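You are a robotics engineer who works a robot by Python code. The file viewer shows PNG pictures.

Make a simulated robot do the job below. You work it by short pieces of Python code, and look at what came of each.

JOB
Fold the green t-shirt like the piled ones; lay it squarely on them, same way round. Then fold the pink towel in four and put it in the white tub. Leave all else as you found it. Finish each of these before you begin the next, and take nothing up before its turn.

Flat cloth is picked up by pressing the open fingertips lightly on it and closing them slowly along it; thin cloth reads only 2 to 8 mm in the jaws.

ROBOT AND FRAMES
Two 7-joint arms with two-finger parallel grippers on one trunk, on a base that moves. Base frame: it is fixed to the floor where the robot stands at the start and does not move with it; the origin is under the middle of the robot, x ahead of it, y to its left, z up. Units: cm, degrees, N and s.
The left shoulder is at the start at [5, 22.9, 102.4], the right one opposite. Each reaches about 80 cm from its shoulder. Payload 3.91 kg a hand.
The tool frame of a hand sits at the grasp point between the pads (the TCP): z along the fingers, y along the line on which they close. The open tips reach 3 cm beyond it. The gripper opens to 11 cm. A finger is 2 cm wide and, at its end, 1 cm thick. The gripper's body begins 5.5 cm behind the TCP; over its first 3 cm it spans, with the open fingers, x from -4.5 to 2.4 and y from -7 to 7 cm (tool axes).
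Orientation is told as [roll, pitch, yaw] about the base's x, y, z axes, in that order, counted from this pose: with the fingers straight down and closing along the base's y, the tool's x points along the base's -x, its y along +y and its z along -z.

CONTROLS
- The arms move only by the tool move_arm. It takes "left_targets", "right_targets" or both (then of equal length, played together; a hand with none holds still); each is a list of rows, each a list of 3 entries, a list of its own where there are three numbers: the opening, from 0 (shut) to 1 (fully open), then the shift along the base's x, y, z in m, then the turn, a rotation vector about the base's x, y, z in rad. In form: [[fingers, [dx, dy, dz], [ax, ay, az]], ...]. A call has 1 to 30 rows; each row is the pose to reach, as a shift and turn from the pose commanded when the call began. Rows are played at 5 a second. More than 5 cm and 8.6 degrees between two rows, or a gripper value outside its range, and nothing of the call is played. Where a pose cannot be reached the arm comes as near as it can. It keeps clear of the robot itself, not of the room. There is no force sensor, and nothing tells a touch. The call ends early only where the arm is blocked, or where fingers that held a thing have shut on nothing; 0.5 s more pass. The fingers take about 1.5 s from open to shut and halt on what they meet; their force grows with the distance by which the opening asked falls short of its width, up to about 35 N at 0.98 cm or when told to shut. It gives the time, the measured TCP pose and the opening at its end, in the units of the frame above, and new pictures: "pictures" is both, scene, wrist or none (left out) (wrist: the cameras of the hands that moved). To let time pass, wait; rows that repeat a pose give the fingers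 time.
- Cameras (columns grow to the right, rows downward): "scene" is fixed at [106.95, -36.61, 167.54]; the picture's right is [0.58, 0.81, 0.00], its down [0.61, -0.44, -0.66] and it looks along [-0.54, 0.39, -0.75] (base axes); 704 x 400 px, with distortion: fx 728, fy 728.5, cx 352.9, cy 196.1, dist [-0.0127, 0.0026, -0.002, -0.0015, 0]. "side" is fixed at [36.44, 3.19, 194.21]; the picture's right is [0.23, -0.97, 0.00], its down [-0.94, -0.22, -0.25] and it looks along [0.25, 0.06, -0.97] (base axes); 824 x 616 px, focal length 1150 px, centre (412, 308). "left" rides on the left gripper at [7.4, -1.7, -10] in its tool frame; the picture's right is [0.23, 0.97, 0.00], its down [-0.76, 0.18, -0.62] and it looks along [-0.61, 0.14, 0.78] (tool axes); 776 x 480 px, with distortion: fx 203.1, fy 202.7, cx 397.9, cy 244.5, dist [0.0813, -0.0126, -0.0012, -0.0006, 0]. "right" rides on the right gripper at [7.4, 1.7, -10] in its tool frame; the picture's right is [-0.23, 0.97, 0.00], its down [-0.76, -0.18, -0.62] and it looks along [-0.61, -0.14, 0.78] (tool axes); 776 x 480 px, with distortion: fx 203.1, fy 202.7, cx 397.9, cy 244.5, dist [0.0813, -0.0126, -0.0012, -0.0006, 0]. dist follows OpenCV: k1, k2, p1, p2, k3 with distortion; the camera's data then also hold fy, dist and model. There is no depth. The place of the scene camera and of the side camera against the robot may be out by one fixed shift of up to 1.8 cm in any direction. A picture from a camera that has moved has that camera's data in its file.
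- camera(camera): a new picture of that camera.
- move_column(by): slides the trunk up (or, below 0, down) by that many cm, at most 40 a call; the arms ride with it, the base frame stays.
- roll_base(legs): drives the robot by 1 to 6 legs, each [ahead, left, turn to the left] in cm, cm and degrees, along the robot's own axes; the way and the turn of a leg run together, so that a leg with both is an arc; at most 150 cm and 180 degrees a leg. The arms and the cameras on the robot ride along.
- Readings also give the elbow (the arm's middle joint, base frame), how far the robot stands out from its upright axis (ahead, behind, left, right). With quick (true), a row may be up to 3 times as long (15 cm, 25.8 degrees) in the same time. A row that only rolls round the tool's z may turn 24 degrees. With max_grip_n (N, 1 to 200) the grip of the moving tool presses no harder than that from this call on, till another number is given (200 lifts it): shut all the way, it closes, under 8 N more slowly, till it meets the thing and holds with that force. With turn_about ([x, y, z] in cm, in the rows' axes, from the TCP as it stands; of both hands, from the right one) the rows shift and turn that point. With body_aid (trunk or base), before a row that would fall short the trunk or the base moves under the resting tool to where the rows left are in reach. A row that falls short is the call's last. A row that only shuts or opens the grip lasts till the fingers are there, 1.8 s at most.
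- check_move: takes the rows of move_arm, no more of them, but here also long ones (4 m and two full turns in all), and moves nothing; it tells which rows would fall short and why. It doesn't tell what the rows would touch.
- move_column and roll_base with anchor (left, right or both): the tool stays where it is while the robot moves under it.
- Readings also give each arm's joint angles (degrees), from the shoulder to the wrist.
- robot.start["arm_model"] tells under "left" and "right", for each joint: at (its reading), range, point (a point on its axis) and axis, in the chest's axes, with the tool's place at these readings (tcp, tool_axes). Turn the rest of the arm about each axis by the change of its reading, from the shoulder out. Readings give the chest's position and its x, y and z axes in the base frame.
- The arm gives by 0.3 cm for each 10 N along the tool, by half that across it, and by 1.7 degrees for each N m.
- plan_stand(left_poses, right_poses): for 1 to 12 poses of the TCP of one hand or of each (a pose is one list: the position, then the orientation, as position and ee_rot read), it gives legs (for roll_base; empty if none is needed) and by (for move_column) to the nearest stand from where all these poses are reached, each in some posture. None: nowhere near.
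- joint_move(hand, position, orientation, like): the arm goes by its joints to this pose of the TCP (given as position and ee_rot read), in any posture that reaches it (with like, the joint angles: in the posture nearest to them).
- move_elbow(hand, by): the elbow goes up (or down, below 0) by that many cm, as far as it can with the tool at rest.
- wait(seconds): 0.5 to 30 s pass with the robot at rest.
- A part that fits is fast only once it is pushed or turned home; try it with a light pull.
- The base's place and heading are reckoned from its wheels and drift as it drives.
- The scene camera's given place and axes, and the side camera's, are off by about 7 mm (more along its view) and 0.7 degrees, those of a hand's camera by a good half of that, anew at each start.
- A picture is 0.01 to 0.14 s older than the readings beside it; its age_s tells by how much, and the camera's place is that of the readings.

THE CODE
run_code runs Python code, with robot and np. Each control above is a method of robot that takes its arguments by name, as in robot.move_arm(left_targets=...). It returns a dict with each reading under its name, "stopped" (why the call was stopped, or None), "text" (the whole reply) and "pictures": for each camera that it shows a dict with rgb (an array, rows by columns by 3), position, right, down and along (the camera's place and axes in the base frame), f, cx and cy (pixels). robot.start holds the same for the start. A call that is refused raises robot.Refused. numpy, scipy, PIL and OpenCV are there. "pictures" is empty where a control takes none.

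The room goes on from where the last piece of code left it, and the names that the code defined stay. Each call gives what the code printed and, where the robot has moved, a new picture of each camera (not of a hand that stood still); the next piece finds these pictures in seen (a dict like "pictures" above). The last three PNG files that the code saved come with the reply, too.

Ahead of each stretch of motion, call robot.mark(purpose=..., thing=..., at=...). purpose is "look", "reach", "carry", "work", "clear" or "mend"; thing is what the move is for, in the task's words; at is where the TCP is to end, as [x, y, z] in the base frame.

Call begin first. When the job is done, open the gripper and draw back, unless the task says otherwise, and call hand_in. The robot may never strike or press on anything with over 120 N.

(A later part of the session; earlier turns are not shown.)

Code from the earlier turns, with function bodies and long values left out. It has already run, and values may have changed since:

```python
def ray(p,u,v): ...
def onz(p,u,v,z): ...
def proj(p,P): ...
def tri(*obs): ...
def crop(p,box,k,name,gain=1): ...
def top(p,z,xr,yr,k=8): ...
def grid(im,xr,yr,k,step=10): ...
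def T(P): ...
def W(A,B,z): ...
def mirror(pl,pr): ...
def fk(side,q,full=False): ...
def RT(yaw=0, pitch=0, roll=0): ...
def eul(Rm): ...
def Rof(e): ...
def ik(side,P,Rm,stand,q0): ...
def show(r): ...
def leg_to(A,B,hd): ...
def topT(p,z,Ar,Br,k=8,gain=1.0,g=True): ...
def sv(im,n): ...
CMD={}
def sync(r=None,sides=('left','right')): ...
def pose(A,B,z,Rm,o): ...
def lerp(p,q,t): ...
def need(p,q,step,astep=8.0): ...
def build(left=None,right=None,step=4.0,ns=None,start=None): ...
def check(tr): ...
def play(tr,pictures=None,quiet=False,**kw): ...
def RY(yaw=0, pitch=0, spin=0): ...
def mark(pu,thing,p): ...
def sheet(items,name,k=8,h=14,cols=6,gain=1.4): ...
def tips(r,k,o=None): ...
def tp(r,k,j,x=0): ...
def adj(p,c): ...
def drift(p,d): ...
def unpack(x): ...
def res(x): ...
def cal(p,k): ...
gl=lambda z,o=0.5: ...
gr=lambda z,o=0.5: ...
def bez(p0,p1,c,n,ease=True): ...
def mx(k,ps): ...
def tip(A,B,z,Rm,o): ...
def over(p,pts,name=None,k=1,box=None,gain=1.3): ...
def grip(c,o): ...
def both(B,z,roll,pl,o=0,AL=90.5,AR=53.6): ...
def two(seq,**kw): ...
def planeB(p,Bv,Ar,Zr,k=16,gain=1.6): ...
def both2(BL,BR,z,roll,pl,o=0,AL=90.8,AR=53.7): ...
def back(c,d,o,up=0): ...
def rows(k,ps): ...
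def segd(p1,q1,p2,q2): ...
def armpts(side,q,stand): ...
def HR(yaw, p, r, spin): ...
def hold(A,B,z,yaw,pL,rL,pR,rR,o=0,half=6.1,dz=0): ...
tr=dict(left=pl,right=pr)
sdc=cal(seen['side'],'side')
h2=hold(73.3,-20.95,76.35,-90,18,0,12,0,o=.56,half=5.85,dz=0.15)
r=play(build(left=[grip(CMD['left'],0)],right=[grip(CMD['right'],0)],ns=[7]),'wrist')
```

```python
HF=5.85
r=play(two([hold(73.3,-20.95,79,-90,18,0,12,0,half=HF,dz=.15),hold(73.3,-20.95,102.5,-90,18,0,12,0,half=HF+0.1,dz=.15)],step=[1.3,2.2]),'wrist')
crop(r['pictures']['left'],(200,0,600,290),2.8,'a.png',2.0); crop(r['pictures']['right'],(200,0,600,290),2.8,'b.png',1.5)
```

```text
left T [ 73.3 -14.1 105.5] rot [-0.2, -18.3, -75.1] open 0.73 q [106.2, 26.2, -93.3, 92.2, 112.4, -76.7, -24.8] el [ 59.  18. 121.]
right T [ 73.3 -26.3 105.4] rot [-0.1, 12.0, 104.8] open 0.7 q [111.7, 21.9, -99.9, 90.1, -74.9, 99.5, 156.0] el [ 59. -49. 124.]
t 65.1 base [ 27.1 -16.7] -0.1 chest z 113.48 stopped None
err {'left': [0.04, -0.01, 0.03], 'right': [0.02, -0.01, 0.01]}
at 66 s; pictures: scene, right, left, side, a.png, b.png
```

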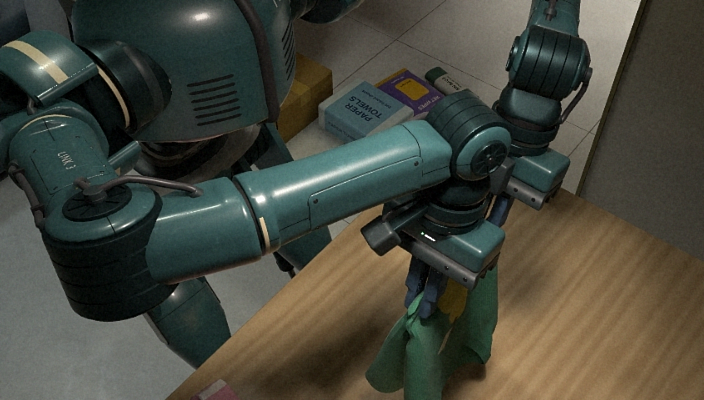

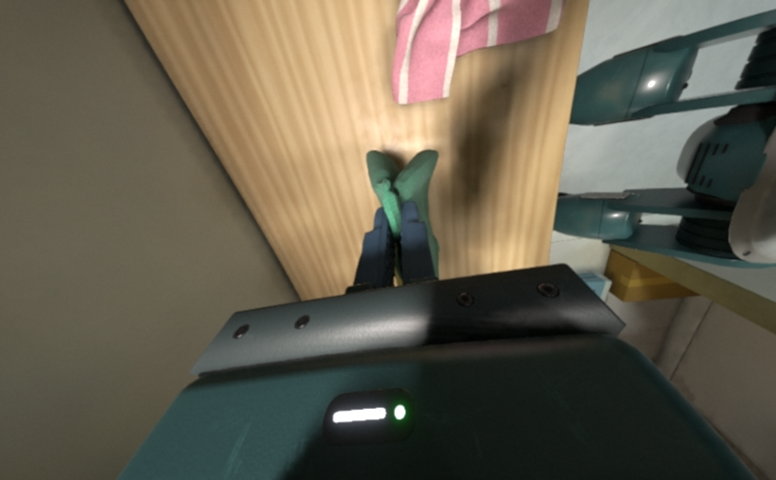

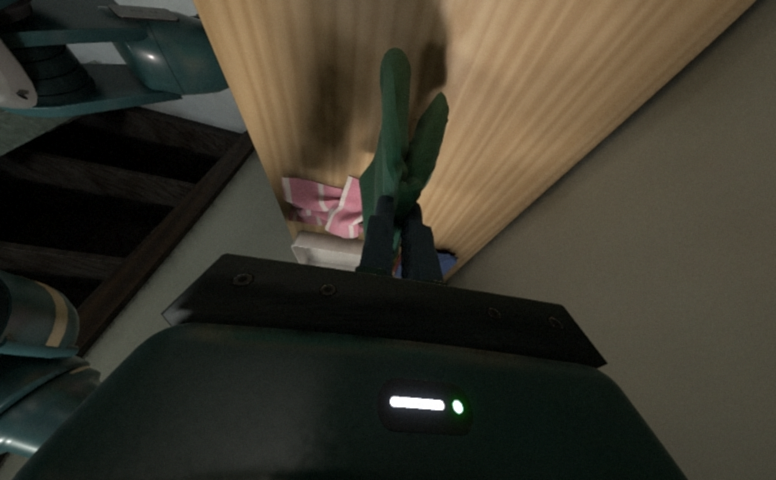

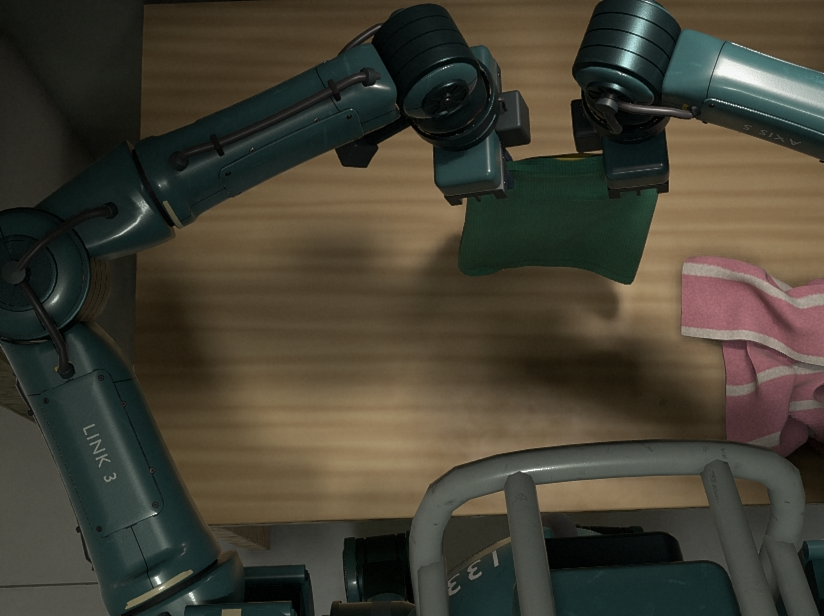

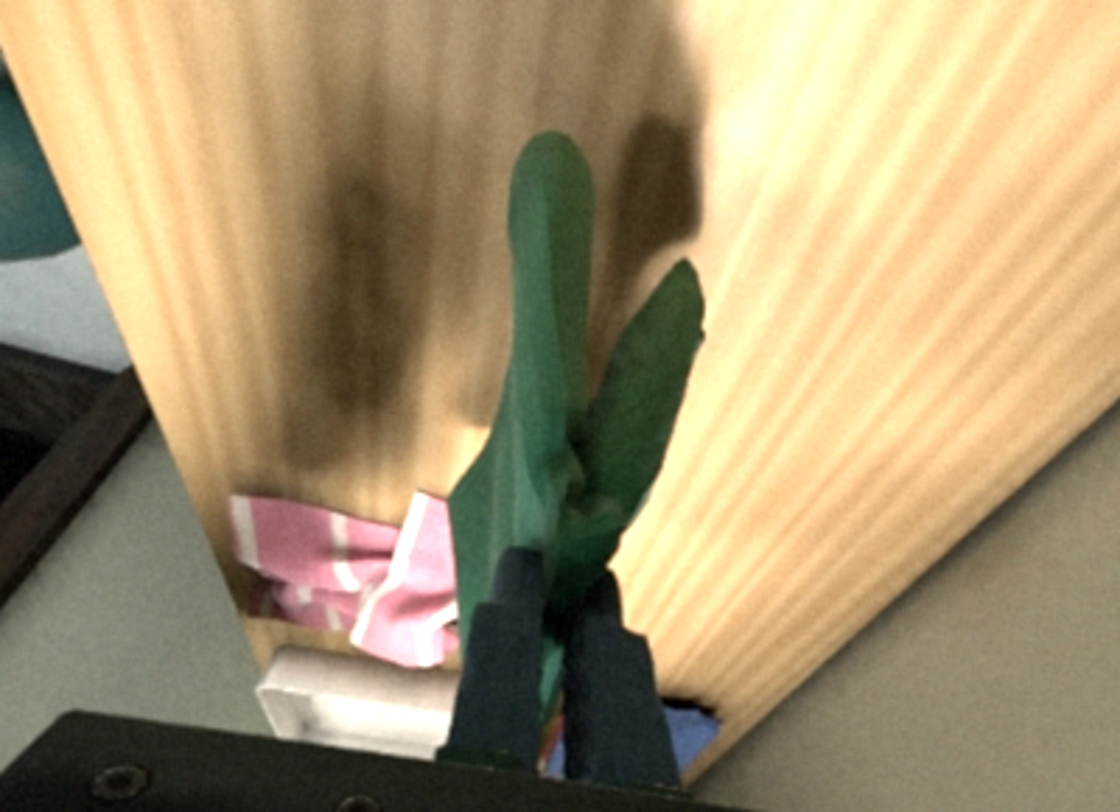

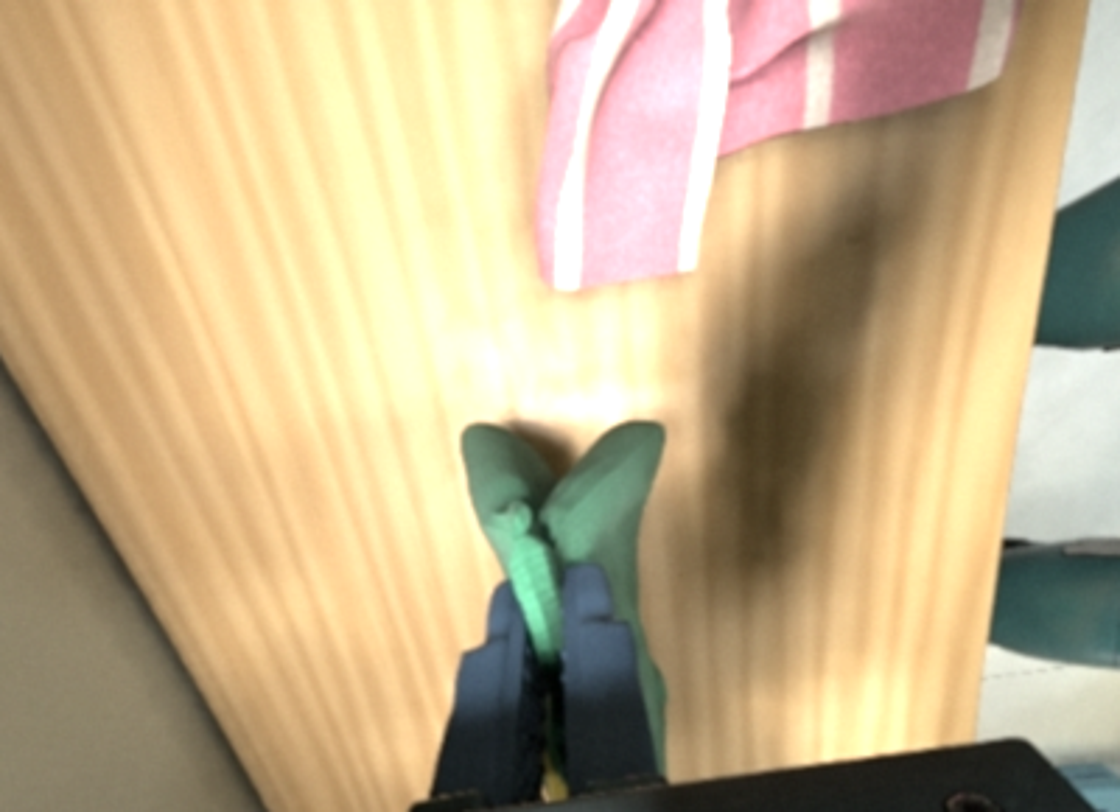

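```python
P8=dict(seen); rc=cal(P8['right'],'right'); lc=cal(P8['left'],'left'); scc=cal(P8['scene'],'scene')
X,e=tri((rc,653,83),(lc,152,57)); print('thigh highlight',T(X).round(1),e)
X,e=tri((rc,700,184),(lc,18,97)); print('pelvis',T(X).round(1),e)
print('bottom corners',[T(tri(*o)[0]).round(1) for o in[[(rc,432,151),(cal(P8['side'],'side'),627,283)],[(lc,394,49),(cal(P8['side'],'side'),468,274)]]])
def elbow_circle(sh,wr):
    d=np.linalg.norm(wr-sh); u=(wr-sh)/d; l1,l2=31.06,30.07
    if d>l1+l2: return None,None,d
    a=(l1*l1-l2*l2+d*d)/(2*d); rad=np.sqrt(max(l1*l1-a*a,0)); return sh+a*u,rad,d
out=[]
for A0 in(33,35):
 for B0 in(-38,-40,-42,-44):
  for hd in(-5,-10,-15):
   for zc in(113.5,107):
    c,s_=np.cos(np.radians(hd)),np.sin(np.radians(hd))
    shL=np.array([A0+5*c-22.9*s_,B0+5*s_+22.9*c,zc]); shR=np.array([A0+5*c+22.9*s_,B0+5*s_-22.9*c,zc])
    for pR in(12,16,20):
     for rR in(-5,-12):
      for rL in(-22,-28,-34):
        h=hold(92.1,-76.5,81,0,pR+5,rL,pR,rR,half=HF); wl,wr=[p[0]-19*T(p[1][:,2]) for p in h]
        h0=hold(92.1,-56,101,0,pR+5,rL,pR,rR,half=HF); wr0=h0[1][0]-19*T(h0[1][1][:,2])
        dl=np.linalg.norm(wl-shL); m,rad,dr=elbow_circle(shR,wr)
        if m is None or dl>59 or dr>59.5 or np.linalg.norm(wr0-shR)>60: continue
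        clr=segd(m+[0,-0.7*rad,0.7*rad],wr,wl,h[0][0])
        out.append((round(m[1]-rad,1),round(clr,1),round(dl,1),round(dr,1),A0,B0,hd,zc,pR,rR,rL))
out=[o for o in out if o[1]>10]
for rl in(-22,-28,-34):
    for zc in(113.5,107):
        for o in sorted([o for o in out if o[-1]==rl and o[7]==zc],reverse=True)[:3]: print([float(x) for x in o])
```

```text
thigh highlight [ 27.  -30.   64.6] [0.44, 0.44]
pelvis [ 42.7 -20.4  93.5] [1.46, 1.46]
bottom corners [array([ 68.5, -29.4,  82.6]), array([ 70.9, -13. ,  80.2])]
[-83.1, 11.0, 58.9, 56.2, 35.0, -44.0, -10.0, 113.5, 20.0, -5.0, -22.0]
[-82.6, 10.1, 58.3, 56.6, 35.0, -44.0, -10.0, 107.0, 16.0, -5.0, -22.0]
[-84.2, 10.7, 57.7, 55.2, 35.0, -44.0, -10.0, 107.0, 20.0, -5.0, -22.0]
[-78.2, 10.1, 57.5, 58.2, 35.0, -42.0, -15.0, 113.5, 20.0, -12.0, -28.0]
[-79.0, 11.5, 57.5, 58.5, 35.0, -42.0, -15.0, 113.5, 20.0, -5.0, -28.0]
[-79.2, 11.7, 58.7, 58.9, 35.0, -44.0, -10.0, 113.5, 12.0, -5.0, -28.0]
[-79.0, 10.9, 57.8, 57.9, 35.0, -40.0, -15.0, 107.0, 20.0, -5.0, -28.0]
[-80.4, 10.1, 58.4, 56.6, 35.0, -42.0, -10.0, 107.0, 16.0, -12.0, -28.0]
[-80.5, 11.3, 56.2, 57.5, 35.0, -42.0, -15.0, 107.0, 20.0, -5.0, -28.0]
[-76.7, 11.6, 58.0, 58.5, 35.0, -40.0, -15.0, 113.5, 20.0, -12.0, -34.0]
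[-77.4, 13.0, 58.0, 58.9, 35.0, -40.0, -15.0, 113.5, 20.0, -5.0, -34.0]
[-78.2, 12.0, 56.4, 58.2, 35.0, -42.0, -15.0, 113.5, 20.0, -12.0, -34.0]
[-76.8, 10.9, 58.2, 57.8, 35.0, -38.0, -15.0, 107.0, 20.0, -12.0, -34.0]
[-77.3, 12.3, 58.2, 58.3, 35.0, -38.0, -15.0, 107.0, 20.0, -5.0, -34.0]
[-78.3, 11.3, 56.5, 57.5, 35.0, -40.0, -15.0, 107.0, 20.0, -12.0, -34.0]
at 66 s; pictures: none, as the robot has not moved
```

```python
STAND=(35,-41,-15)
def to_here(A,B,yaw,stand=STAND,here=(27.1,-16.7,-0.1)):
    a=np.radians(here[2]-stand[2]); d=np.array([A-stand[0],B-stand[1]])
    return here[0]+np.cos(a)*d[0]-np.sin(a)*d[1],here[1]+np.sin(a)*d[0]+np.cos(a)*d[1],yaw+here[2]-stand[2]
HF=5.95
def path_hold(p0,p1,n):
    out=[]
    for j in range(1,n+1):
        t=j/n; t=0.4*t+0.6*t*t*(3-2*t); v=np.array(p0)+(np.array(p1)-np.array(p0))*t
        out.append(hold(*v[:8],half=HF,dz=.15))
    return out
A1,B1,y1=to_here(91.5,-53,0)
seq=path_hold([73.3,-20.95,102.5,-90,18,0,12,0],[A1,B1,103.5,y1,25,-20,21,-8],22)
tr=dict(left=[p[0] for p in seq],right=[p[1] for p in seq]); print(mx('left',tr['left']),mx('right',tr['right']))
fut=[]
for A,B,z,rl in[(92.1,-56,99,-22),(92.1,-66,90,-26),(92.1,-76.5,81,-30),(92.1,-78,84,-30)]:
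    a,b,y=to_here(A,B,0); fut.append(hold(a,b,z,y,25,rl,21,-8,half=HF))
check(dict(left=tr['left']+[p[0] for p in fut],right=tr['right']+[p[1] for p in fut]))
```

```text
(np.float64(0.48), np.float64(6.4)) (np.float64(1.35), np.float64(6.3))
26 rows; every row is in reach
at 67 s; pictures: scene, side
```

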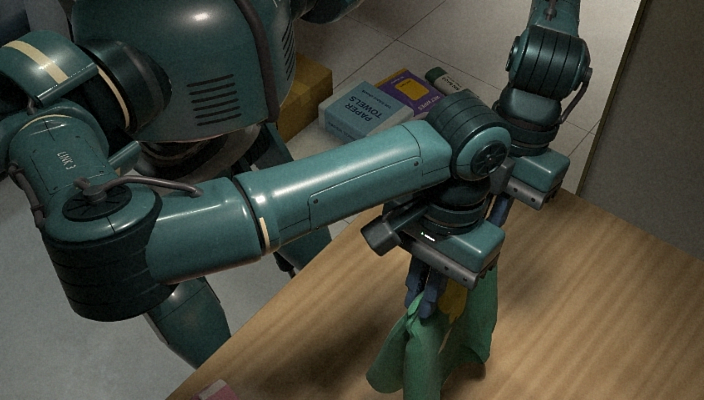

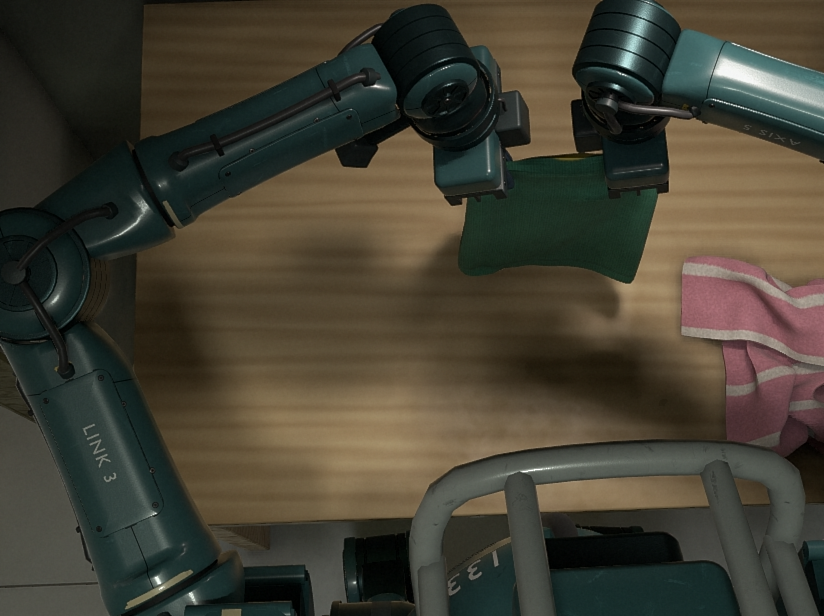

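```python
mark('carry','green t-shirt',(97,-76,84))
r=play(tr,'both'); print(r['stands out'])
P9=r['pictures']
crop(r['pictures']['left'],(200,0,600,290),2.8,'a.png',1.6); crop(r['pictures']['right'],(200,0,600,290),2.8,'b.png',1.5)
```

```text
left T [ 77.7 -14.7 106.2] rot [-21.8, -23.4, 38.8] open 0.7 q [119.9, 22.3, -109.0, 101.9, 88.1, -60.6, 101.6] el [ 58.  17. 127.]
right T [ 89.4 -12.2 106.3] rot [8.3, 21.0, -147.3] open 0.7 q [104.7, -7.6, -97.1, 42.6, -91.9, 81.6, 34.4] el [ 61. -33. 121.]
t 72.1 base [ 27.1 -16.7] -0.1 chest z 113.35 stopped None
err {'left': [0.09, 0.0, 0.01], 'right': [-0.04, -0.04, -0.0]}
[67.0, 30.0, 39.0, 30.0]
at 73 s; pictures: scene, right, left, side, a.png, b.png
```

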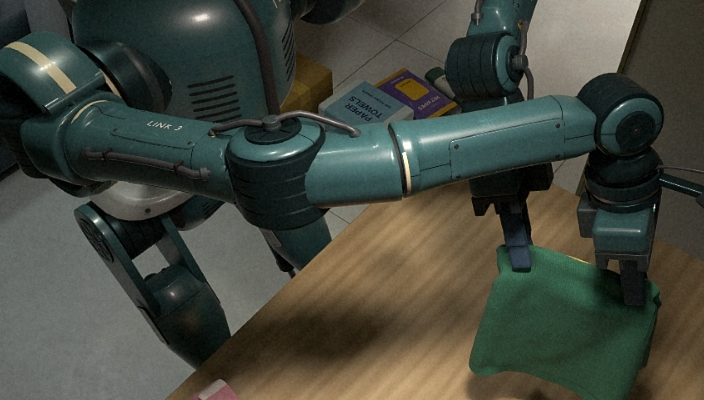

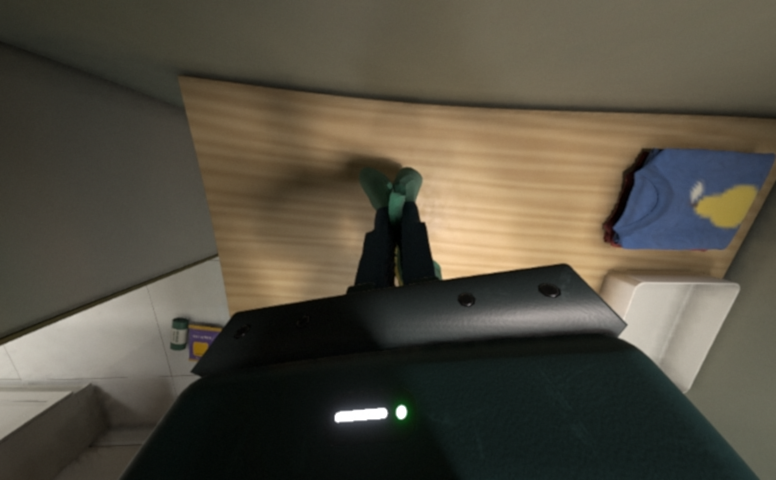

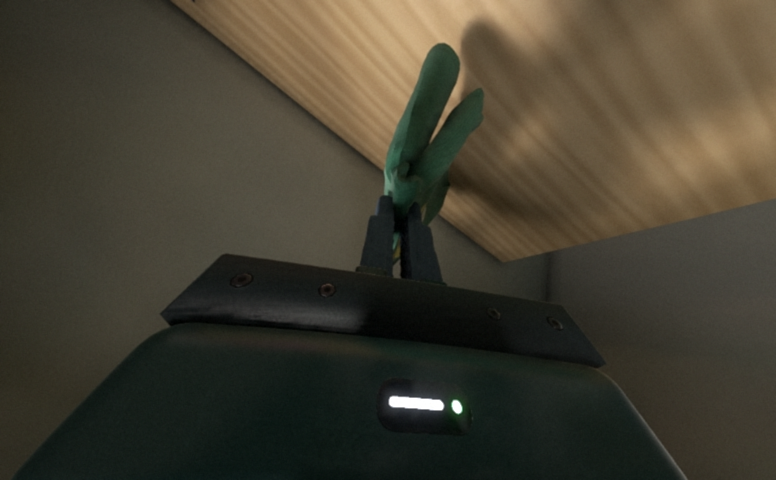

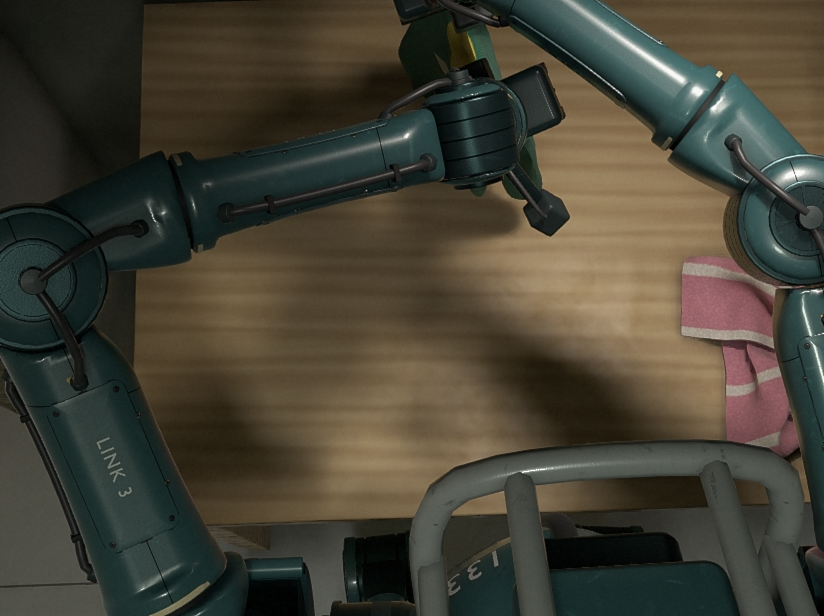

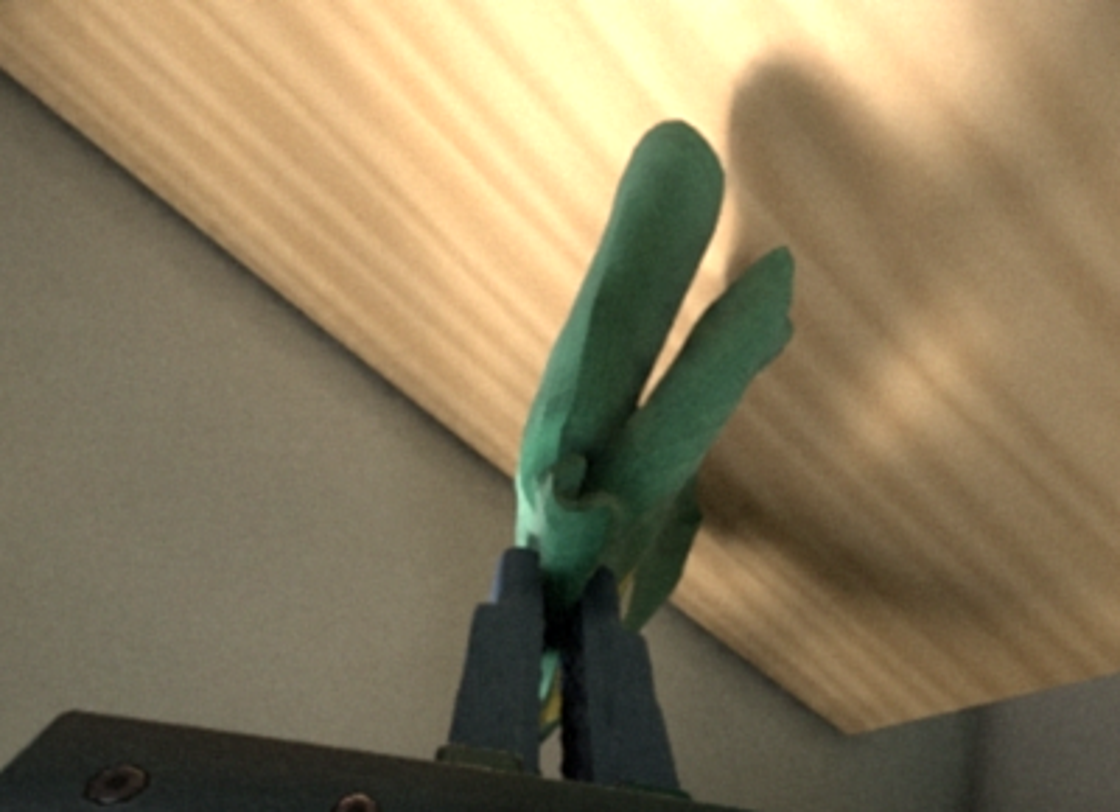

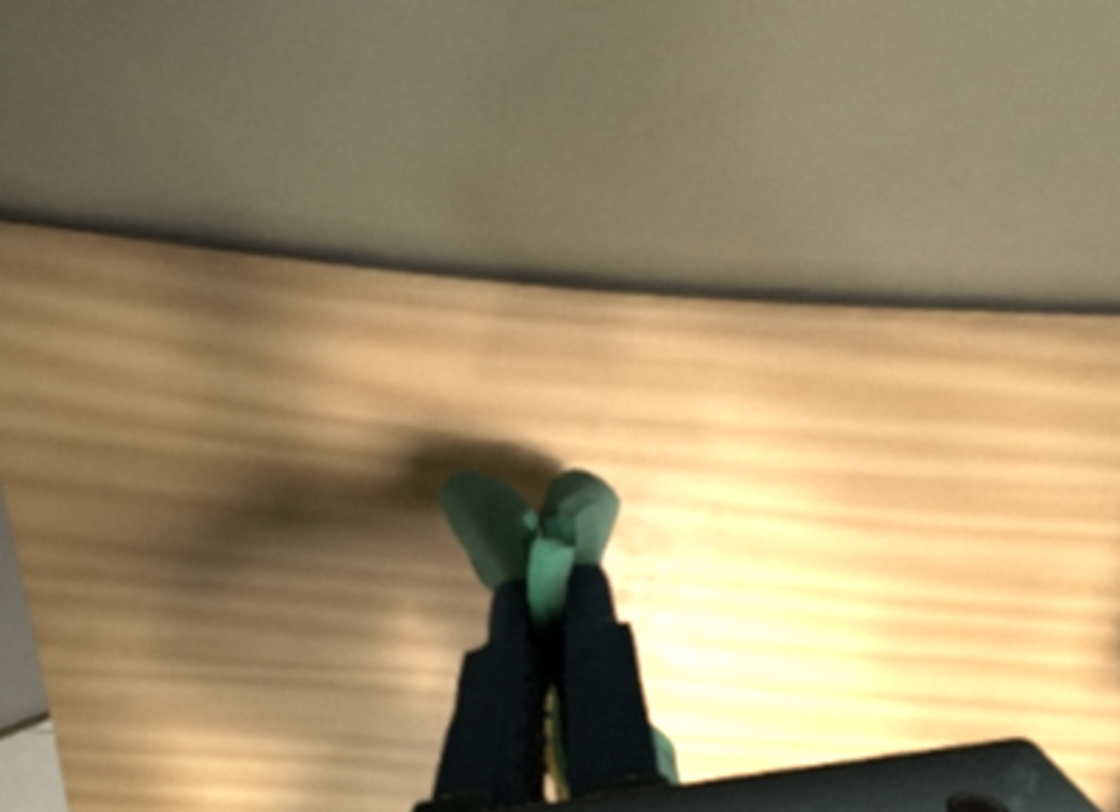

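```python
rc=cal(P9['right'],'right'); lc=cal(P9['left'],'left'); scc=cal(P9['scene'],'scene')
def rel(X): 
    a=np.radians(-y1); d=T(X)-np.array([A1,B1,103.5]); return np.array([np.cos(a)*d[0]-np.sin(a)*d[1],np.sin(a)*d[0]+np.cos(a)*d[1],d[2]]).round(1)
for n,o in dict(hemNear=[(lc,442,44),(scc,471,371)],hemFar=[(rc,408,168),(scc,628,402)]).items():
    X,e=tri(*o); print(n,rel(X),e)
for n,c_,u,v in[('colNear',lc,481,89),('colFar',rc,366,169),('hemNear',lc,442,44),('hemFar',rc,408,168)]:
    print(n,[rel(onz(c_,u,v,z)) for z in(83,85)])
lg=leg_to(*STAND); print(lg)
r=robot.roll_base(legs=[lg]); show(r); sync(r); print(r['stands out'])
P10={k:robot.camera(camera=k)['pictures'][k] for k in('left','right')}
sv(topT(cal(P10['right'],'right'),78.9,(72,110),(-92,-42),20,1.5),'a.png')
```

```text
hemNear [ -8.2  -4.4 -19. ] [0.04, 0.04]
hemFar [ 10.   -3.1 -14.8] [0.04, 0.04]
colNear [array([ -5.9,   1.3, -20.5]), array([ -6.7,   1.3, -18.5])]
colFar [array([ 11.4,   3.1, -20.5]), array([ 11.2,   2.9, -18.5])]
hemNear [array([ -7.7,  -4.7, -20.5]), array([ -8.4,  -4.3, -18.5])]
hemFar [array([ 10.2,  -3.7, -20.5]), array([ 10.1,  -3.5, -18.5])]
[11.1, -23.1, -14.9]
left T [ 83.3 -40.3 106.2] rot [-21.8, -23.4, 28.5] open 0.7 q [119.8, 22.3, -109.0, 101.8, 88.1, -60.5, 101.5] el [ 69.  -6. 127.]
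right T [ 95.2 -39.9 106.3] rot [8.3, 21.0, -157.6] open 0.7 q [104.7, -7.4, -97.1, 42.8, -91.8, 81.6, 34.4] el [ 64. -56. 121.]
t 80.2 base [ 32.8 -33.1] -10.4 chest z 113.33 stopped stopped in leg 1: the robot was blocked (the scanner: something stands in the base's way); the commanded pose is now the measured one
[67.0, 30.0, 39.0, 30.0]
at 80 s; pictures: scene, right, left, side, a.png
```

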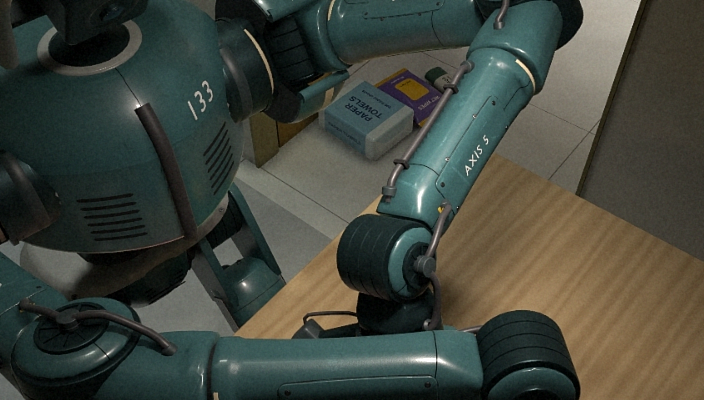

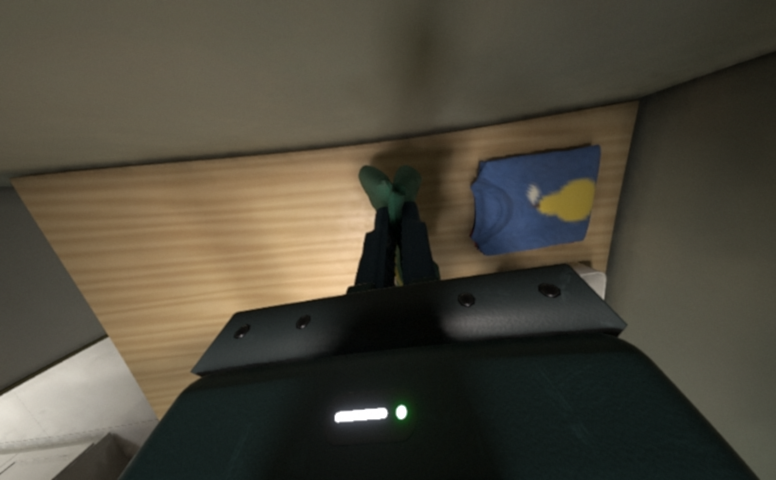

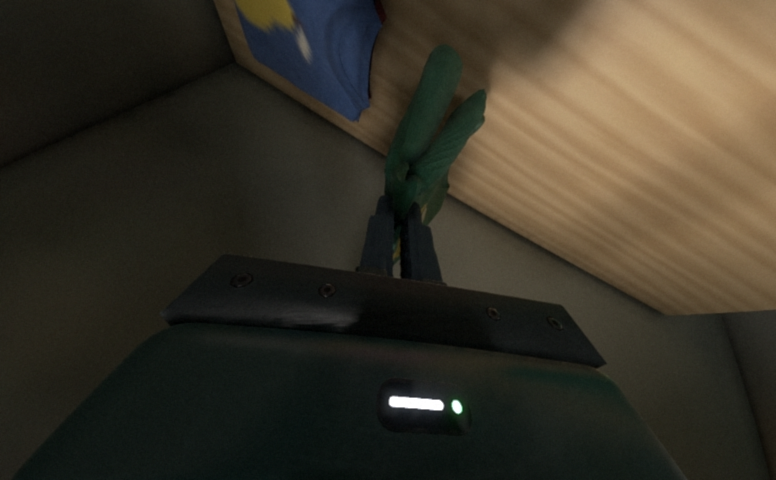

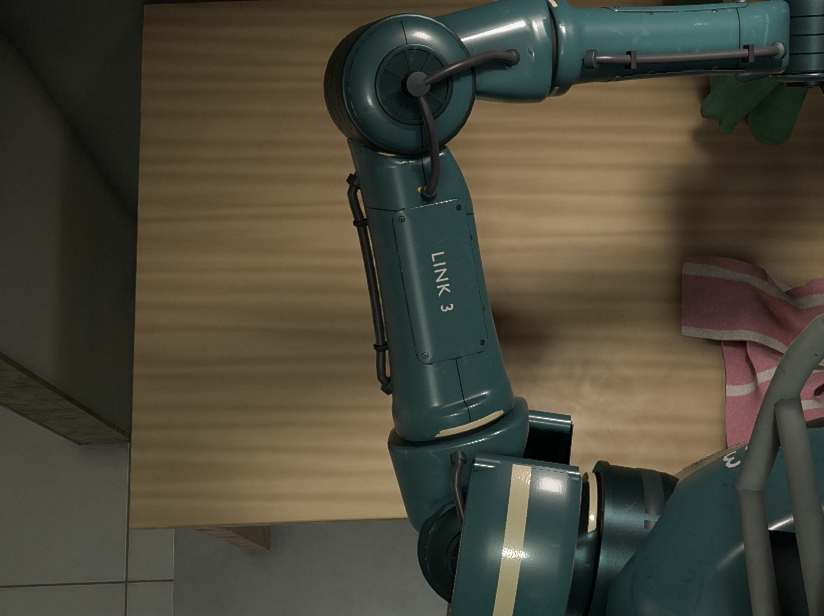

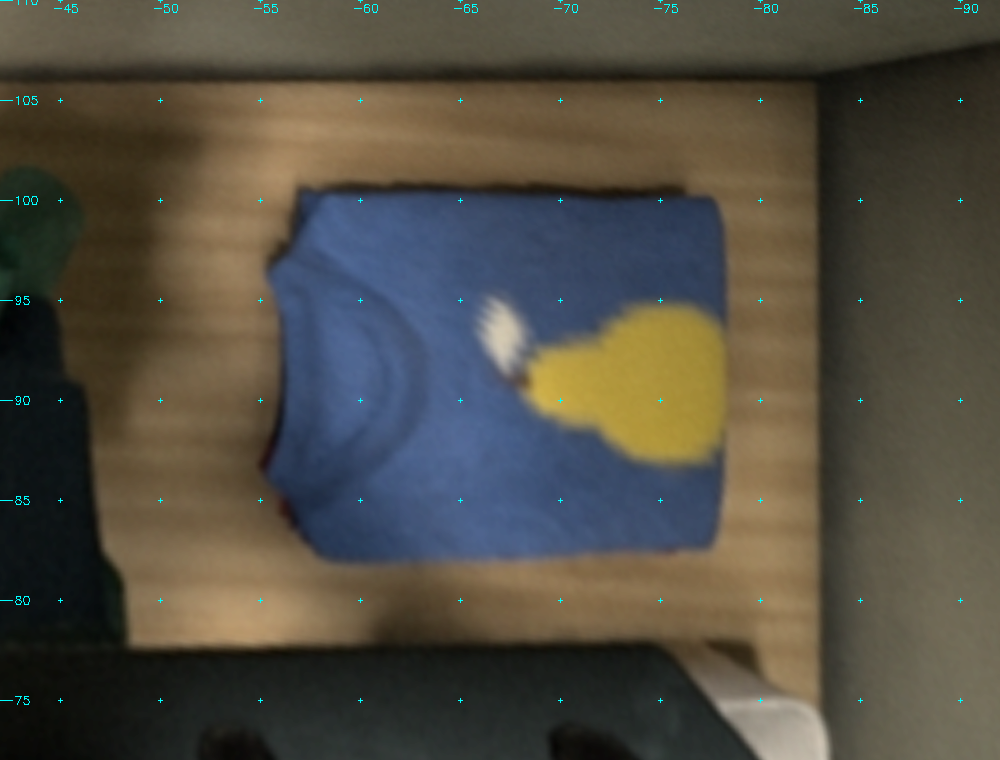

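```python
print(r['text'][:600])
out=[]
for A0,hd in((32.8,-10.4),(32.3,-10.4),(33.5,-5),(30.5,-16)):
 for B0 in(-33.1,-38,-40,-42,-44,-46):
   for zc in(113.4,107):
    c,s_=np.cos(np.radians(hd)),np.sin(np.radians(hd))
    shL=np.array([A0+5*c-22.9*s_,B0+5*s_+22.9*c,zc]); shR=np.array([A0+5*c+22.9*s_,B0+5*s_-22.9*c,zc])
    for pR in(14,17,20,23):
     for rR in(-5,-12,-20):
      for rL in(-28,-34,-40,-46):
        h=hold(91.6,-76.5,81,0,pR+5,rL,pR,rR,half=HF); wl,wr=[p[0]-19*T(p[1][:,2]) for p in h]
        h0=hold(89.9,-55,100,0,pR+5,rL,pR,rR,half=HF); wr0=h0[1][0]-19*T(h0[1][1][:,2])
        dl=np.linalg.norm(wl-shL); m,rad,dr=elbow_circle(shR,wr)
        if m is None or dl>59.3 or dr>59.7 or np.linalg.norm(wr0-shR)>60: continue
        clr=segd(m+[0,-0.7*rad,0.7*rad],wr,wl,h[0][0])
        out.append((round(m[1]-rad,1),round(clr,1),round(dl,1),round(dr,1),A0,B0,hd,zc,pR,rR,rL))
out=[o for o in out if o[1]>10]
for rl in(-28,-34,-40,-46):
    for zc in(113.4,107):
        for o in sorted([o for o in out if o[-1]==rl and o[7]==zc],reverse=True)[:3]: print([float(x) for x in o])
```

```text
t: 80.2
left_position: [90.88, -17.56, 106.15]
left_ee_rot: [-21.8, -23.4, 28.5]
left_opening: 0.7
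left_joint angles: [119.8, 22.3, -109.0, 101.8, 88.1, -60.5, 101.5]
left_elbow: [68.4, 12.01, 127.4]
right_position: [102.24, -14.13, 106.3]
right_ee_rot: [8.3, 21.0, -157.6]
right_opening: 0.7
right_joint angles: [104.7, -7.4, -97.1, 42.8, -91.8, 81.6, 34.4]
right_elbow: [76.2, -37.39, 120.9]
trunk travel left (down, up): [-35.3, 15.0]
robot x, y, heading: [40.26, -23.56, 4.5]
stands out: [67.0, 30.0, 39.0, 30.0]
chest position: [40.32, -23.38, 113.33]
chest axes: [[0.9966, 0.0821, -0.0001], [-0
[-77.9, 11.1, 59.1, 59.6, 32.3, -44.0, -10.4, 113.4, 17.0, -5.0, -28.0]
[-78.8, 10.2, 58.7, 58.4, 32.3, -44.0, -10.4, 113.4, 20.0, -12.0, -28.0]
[-78.9, 11.5, 58.8, 59.1, 32.8, -44.0, -10.4, 113.4, 17.0, -5.0, -28.0]
[-79.0, 10.9, 59.1, 58.5, 32.8, -42.0, -10.4, 107.0, 17.0, -5.0, -28.0]
[-79.6, 11.0, 57.9, 58.7, 32.3, -44.0, -10.4, 107.0, 17.0, -5.0, -28.0]
[-79.9, 11.1, 59.0, 57.9, 32.3, -42.0, -10.4, 107.0, 20.0, -5.0, -28.0]
[-76.6, 11.5, 59.2, 59.1, 32.8, -42.0, -10.4, 113.4, 17.0, -12.0, -34.0]
[-77.0, 11.5, 58.0, 59.4, 32.3, -44.0, -10.4, 113.4, 17.0, -12.0, -34.0]
[-77.0, 10.2, 58.9, 58.1, 32.8, -42.0, -10.4, 113.4, 20.0, -20.0, -34.0]
[-77.0, 12.3, 58.3, 59.6, 32.8, -42.0, -10.4, 107.0, 14.0, -5.0, -34.0]
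[-77.4, 11.1, 58.2, 58.7, 32.3, -42.0, -10.4, 107.0, 17.0, -12.0, -34.0]
[-78.2, 12.6, 58.2, 59.0, 32.3, -42.0, -10.4, 107.0, 17.0, -5.0, -34.0]
[-74.4, 11.3, 58.6, 59.5, 32.3, -42.0, -10.4, 113.4, 17.0, -20.0, -40.0]
[-75.3, 11.6, 58.3, 59.0, 32.8, -42.0, -10.4, 113.4, 17.0, -20.0, -40.0]
[-75.6, 13.2, 58.6, 59.6, 32.3, -42.0, -10.4, 113.4, 17.0, -12.0, -40.0]
[-75.0, 10.8, 58.6, 58.7, 32.3, -40.0, -10.4, 107.0, 17.0, -20.0, -40.0]
[-75.8, 11.1, 58.3, 58.2, 32.8, -40.0, -10.4, 107.0, 17.0, -20.0, -40.0]
[-76.0, 12.6, 58.6, 58.9, 32.3, -40.0, -10.4, 107.0, 17.0, -12.0, -40.0]
[-74.0, 13.2, 59.0, 59.2, 32.8, -40.0, -10.4, 113.4, 17.0, -20.0, -46.0]
[-74.4, 13.2, 57.9, 59.5, 32.3, -42.0, -10.4, 113.4, 17.0, -20.0, -46.0]
[-75.0, 13.3, 59.0, 58.7, 32.3, -40.0, -10.4, 113.4, 20.0, -20.0, -46.0]
[-73.6, 12.4, 59.2, 58.9, 32.3, -38.0, -10.4, 107.0, 17.0, -20.0, -46.0]
[-74.4, 14.1, 59.2, 59.3, 32.3, -38.0, -10.4, 107.0, 17.0, -12.0, -46.0]
[-74.5, 12.7, 58.9, 58.4, 32.8, -38.0, -10.4, 107.0, 17.0, -20.0, -46.0]
at 80 s; pictures: none, as the robot has not moved
```

```python
lg=leg_to(32.2,-43,-10.4); print(lg)
r=robot.roll_base(legs=[lg]); show(r); sync(r); print(r['stands out'])
P11={k:robot.camera(camera=k)['pictures'][k] for k in('left','right')}
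sv(np.hstack([topT(cal(P11[k],k),79.0,(72,110),(-90,-45),17,1.6) for k in('right','left')]),'a.png')
```

```text
[1.1, -9.8, 0.0]
left T [ 82.7 -50.  106.2] rot [-21.8, -23.4, 28.5] open 0.7 q [119.8, 22.3, -109.0, 101.8, 88.1, -60.5, 101.5] el [ 69. -16. 127.]
right T [ 94.6 -49.6 106.3] rot [8.3, 21.0, -157.6] open 0.7 q [104.7, -7.4, -97.1, 42.8, -91.8, 81.6, 34.4] el [ 63. -65. 121.]
t 81.9 base [ 32.4 -42.8] -10.4 chest z 113.34 stopped None
[67.0, 30.0, 39.0, 30.0]
at 83 s; pictures: scene, right, left, side, a.png
```

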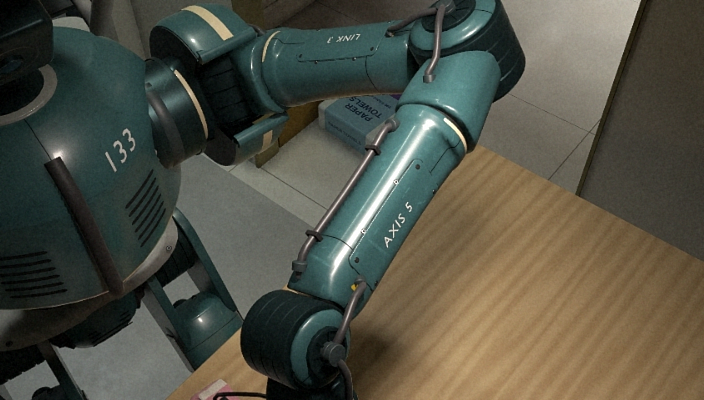

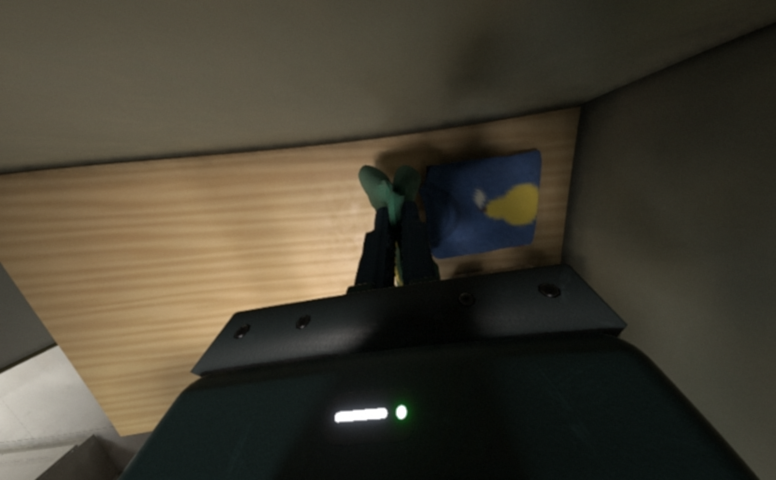

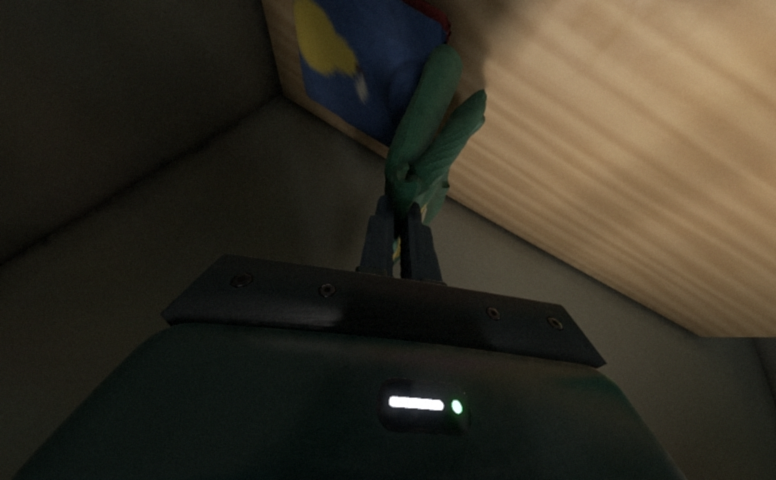

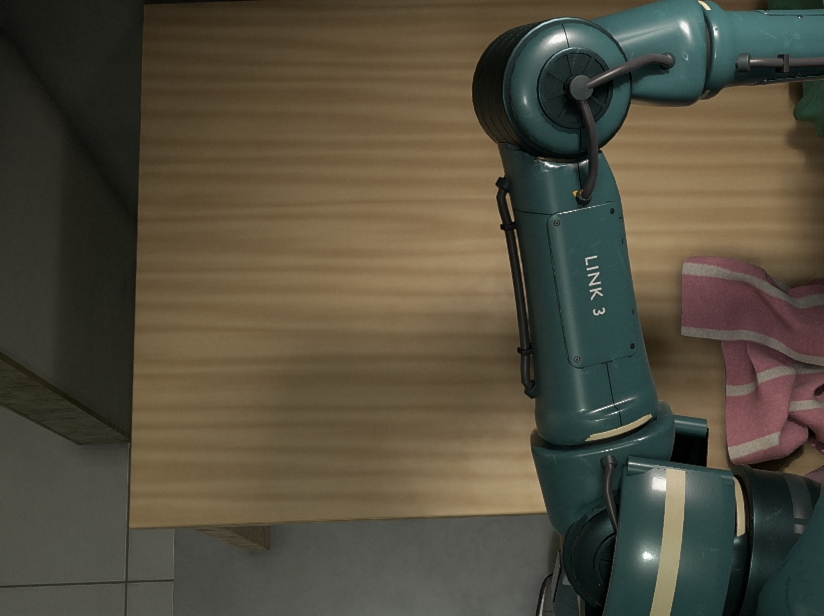

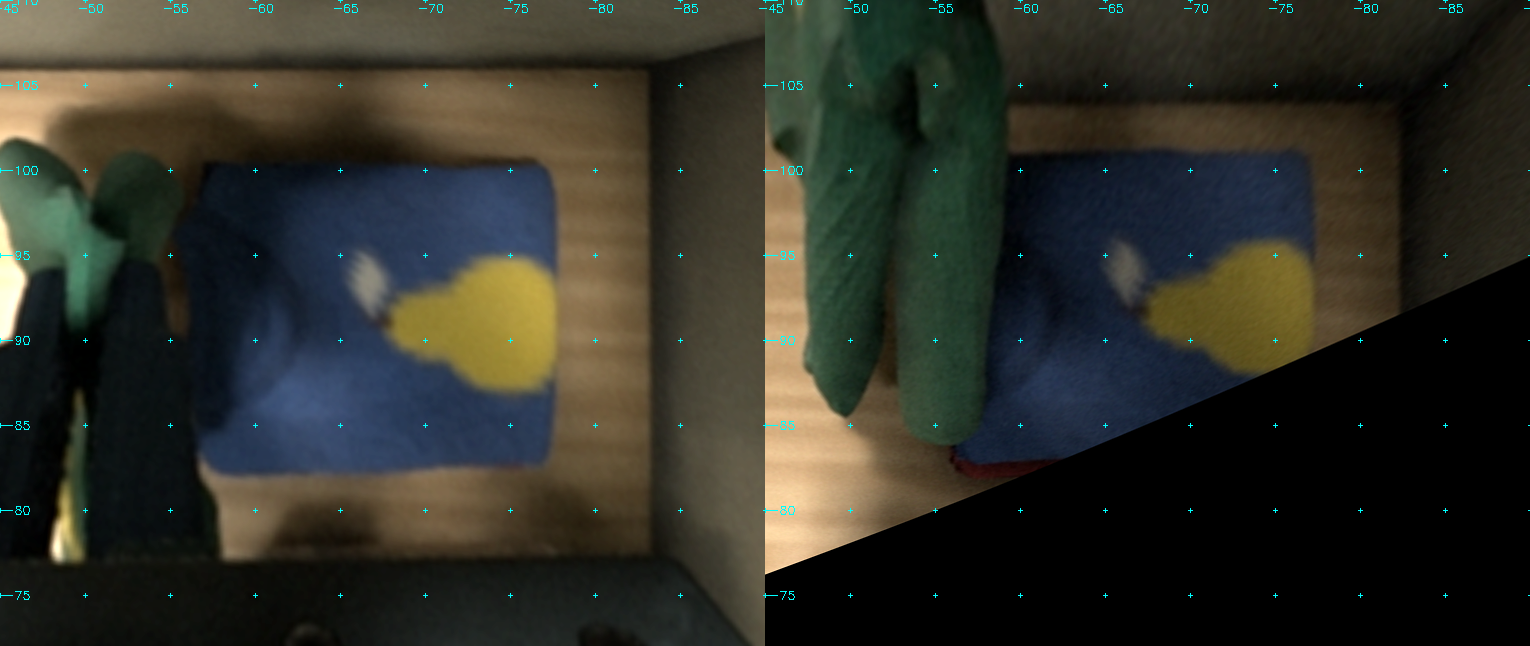

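```python
def hp(A,B,z,rl,pL=22,pR=18,rR=-10,o=0,yaw=0): return hold(A,B,z,yaw,pL,rl,pR,rR,half=HF,dz=.15,o=o)
tr=two([hp(90.3,-53,98.9,-22,23,19.5,-8),hp(90.6,-59,94.9,-25,22.5,19,-9),hp(91.1,-66,89,-28)],step=1.5)
fut=two([hp(91.6,-74.6,81.5,-32),hp(91.6,-77,84,-32,o=.2)],step=3,start={k:v[-1] for k,v in tr.items()})
rr=robot.check_move(**{k+'_targets':rows(k,tr[k]+fut[k]) for k in tr}); print(rr['text'])
if 'every row is in reach' in rr['text']:
    mark('carry','green t-shirt',fut['right'][-3][0])
    r=play(tr,'wrist'); pp=r['pictures']
    crop(pp['left'],(180,0,620,290),2.6,'a.png',2.0); crop(pp['right'],(180,40,620,300),2.6,'b.png',1.8)
```

```text
every row is in reach
left T [ 84.  -64.7  91.6] rot [-29.8, -19.4, 25.8] open 0.7 q [97.2, -0.2, -111.6, 75.9, 75.6, -44.1, 103.6] el [ 71. -28. 116.]
right T [ 96.1 -65.5  91.8] rot [10.5, 17.6, -161.5] open 0.7 q [91.9, 9.5, -103.9, 48.8, -97.4, 70.3, 30.6] el [ 63. -75. 114.]
t 87.8 base [ 32.4 -42.9] -10.4 chest z 113.33 stopped None
err {'left': [0.0, -0.01, 0.02], 'right': [-0.06, -0.04, 0.02]}
at 88 s; pictures: scene, right, left, side, a.png, b.png
```

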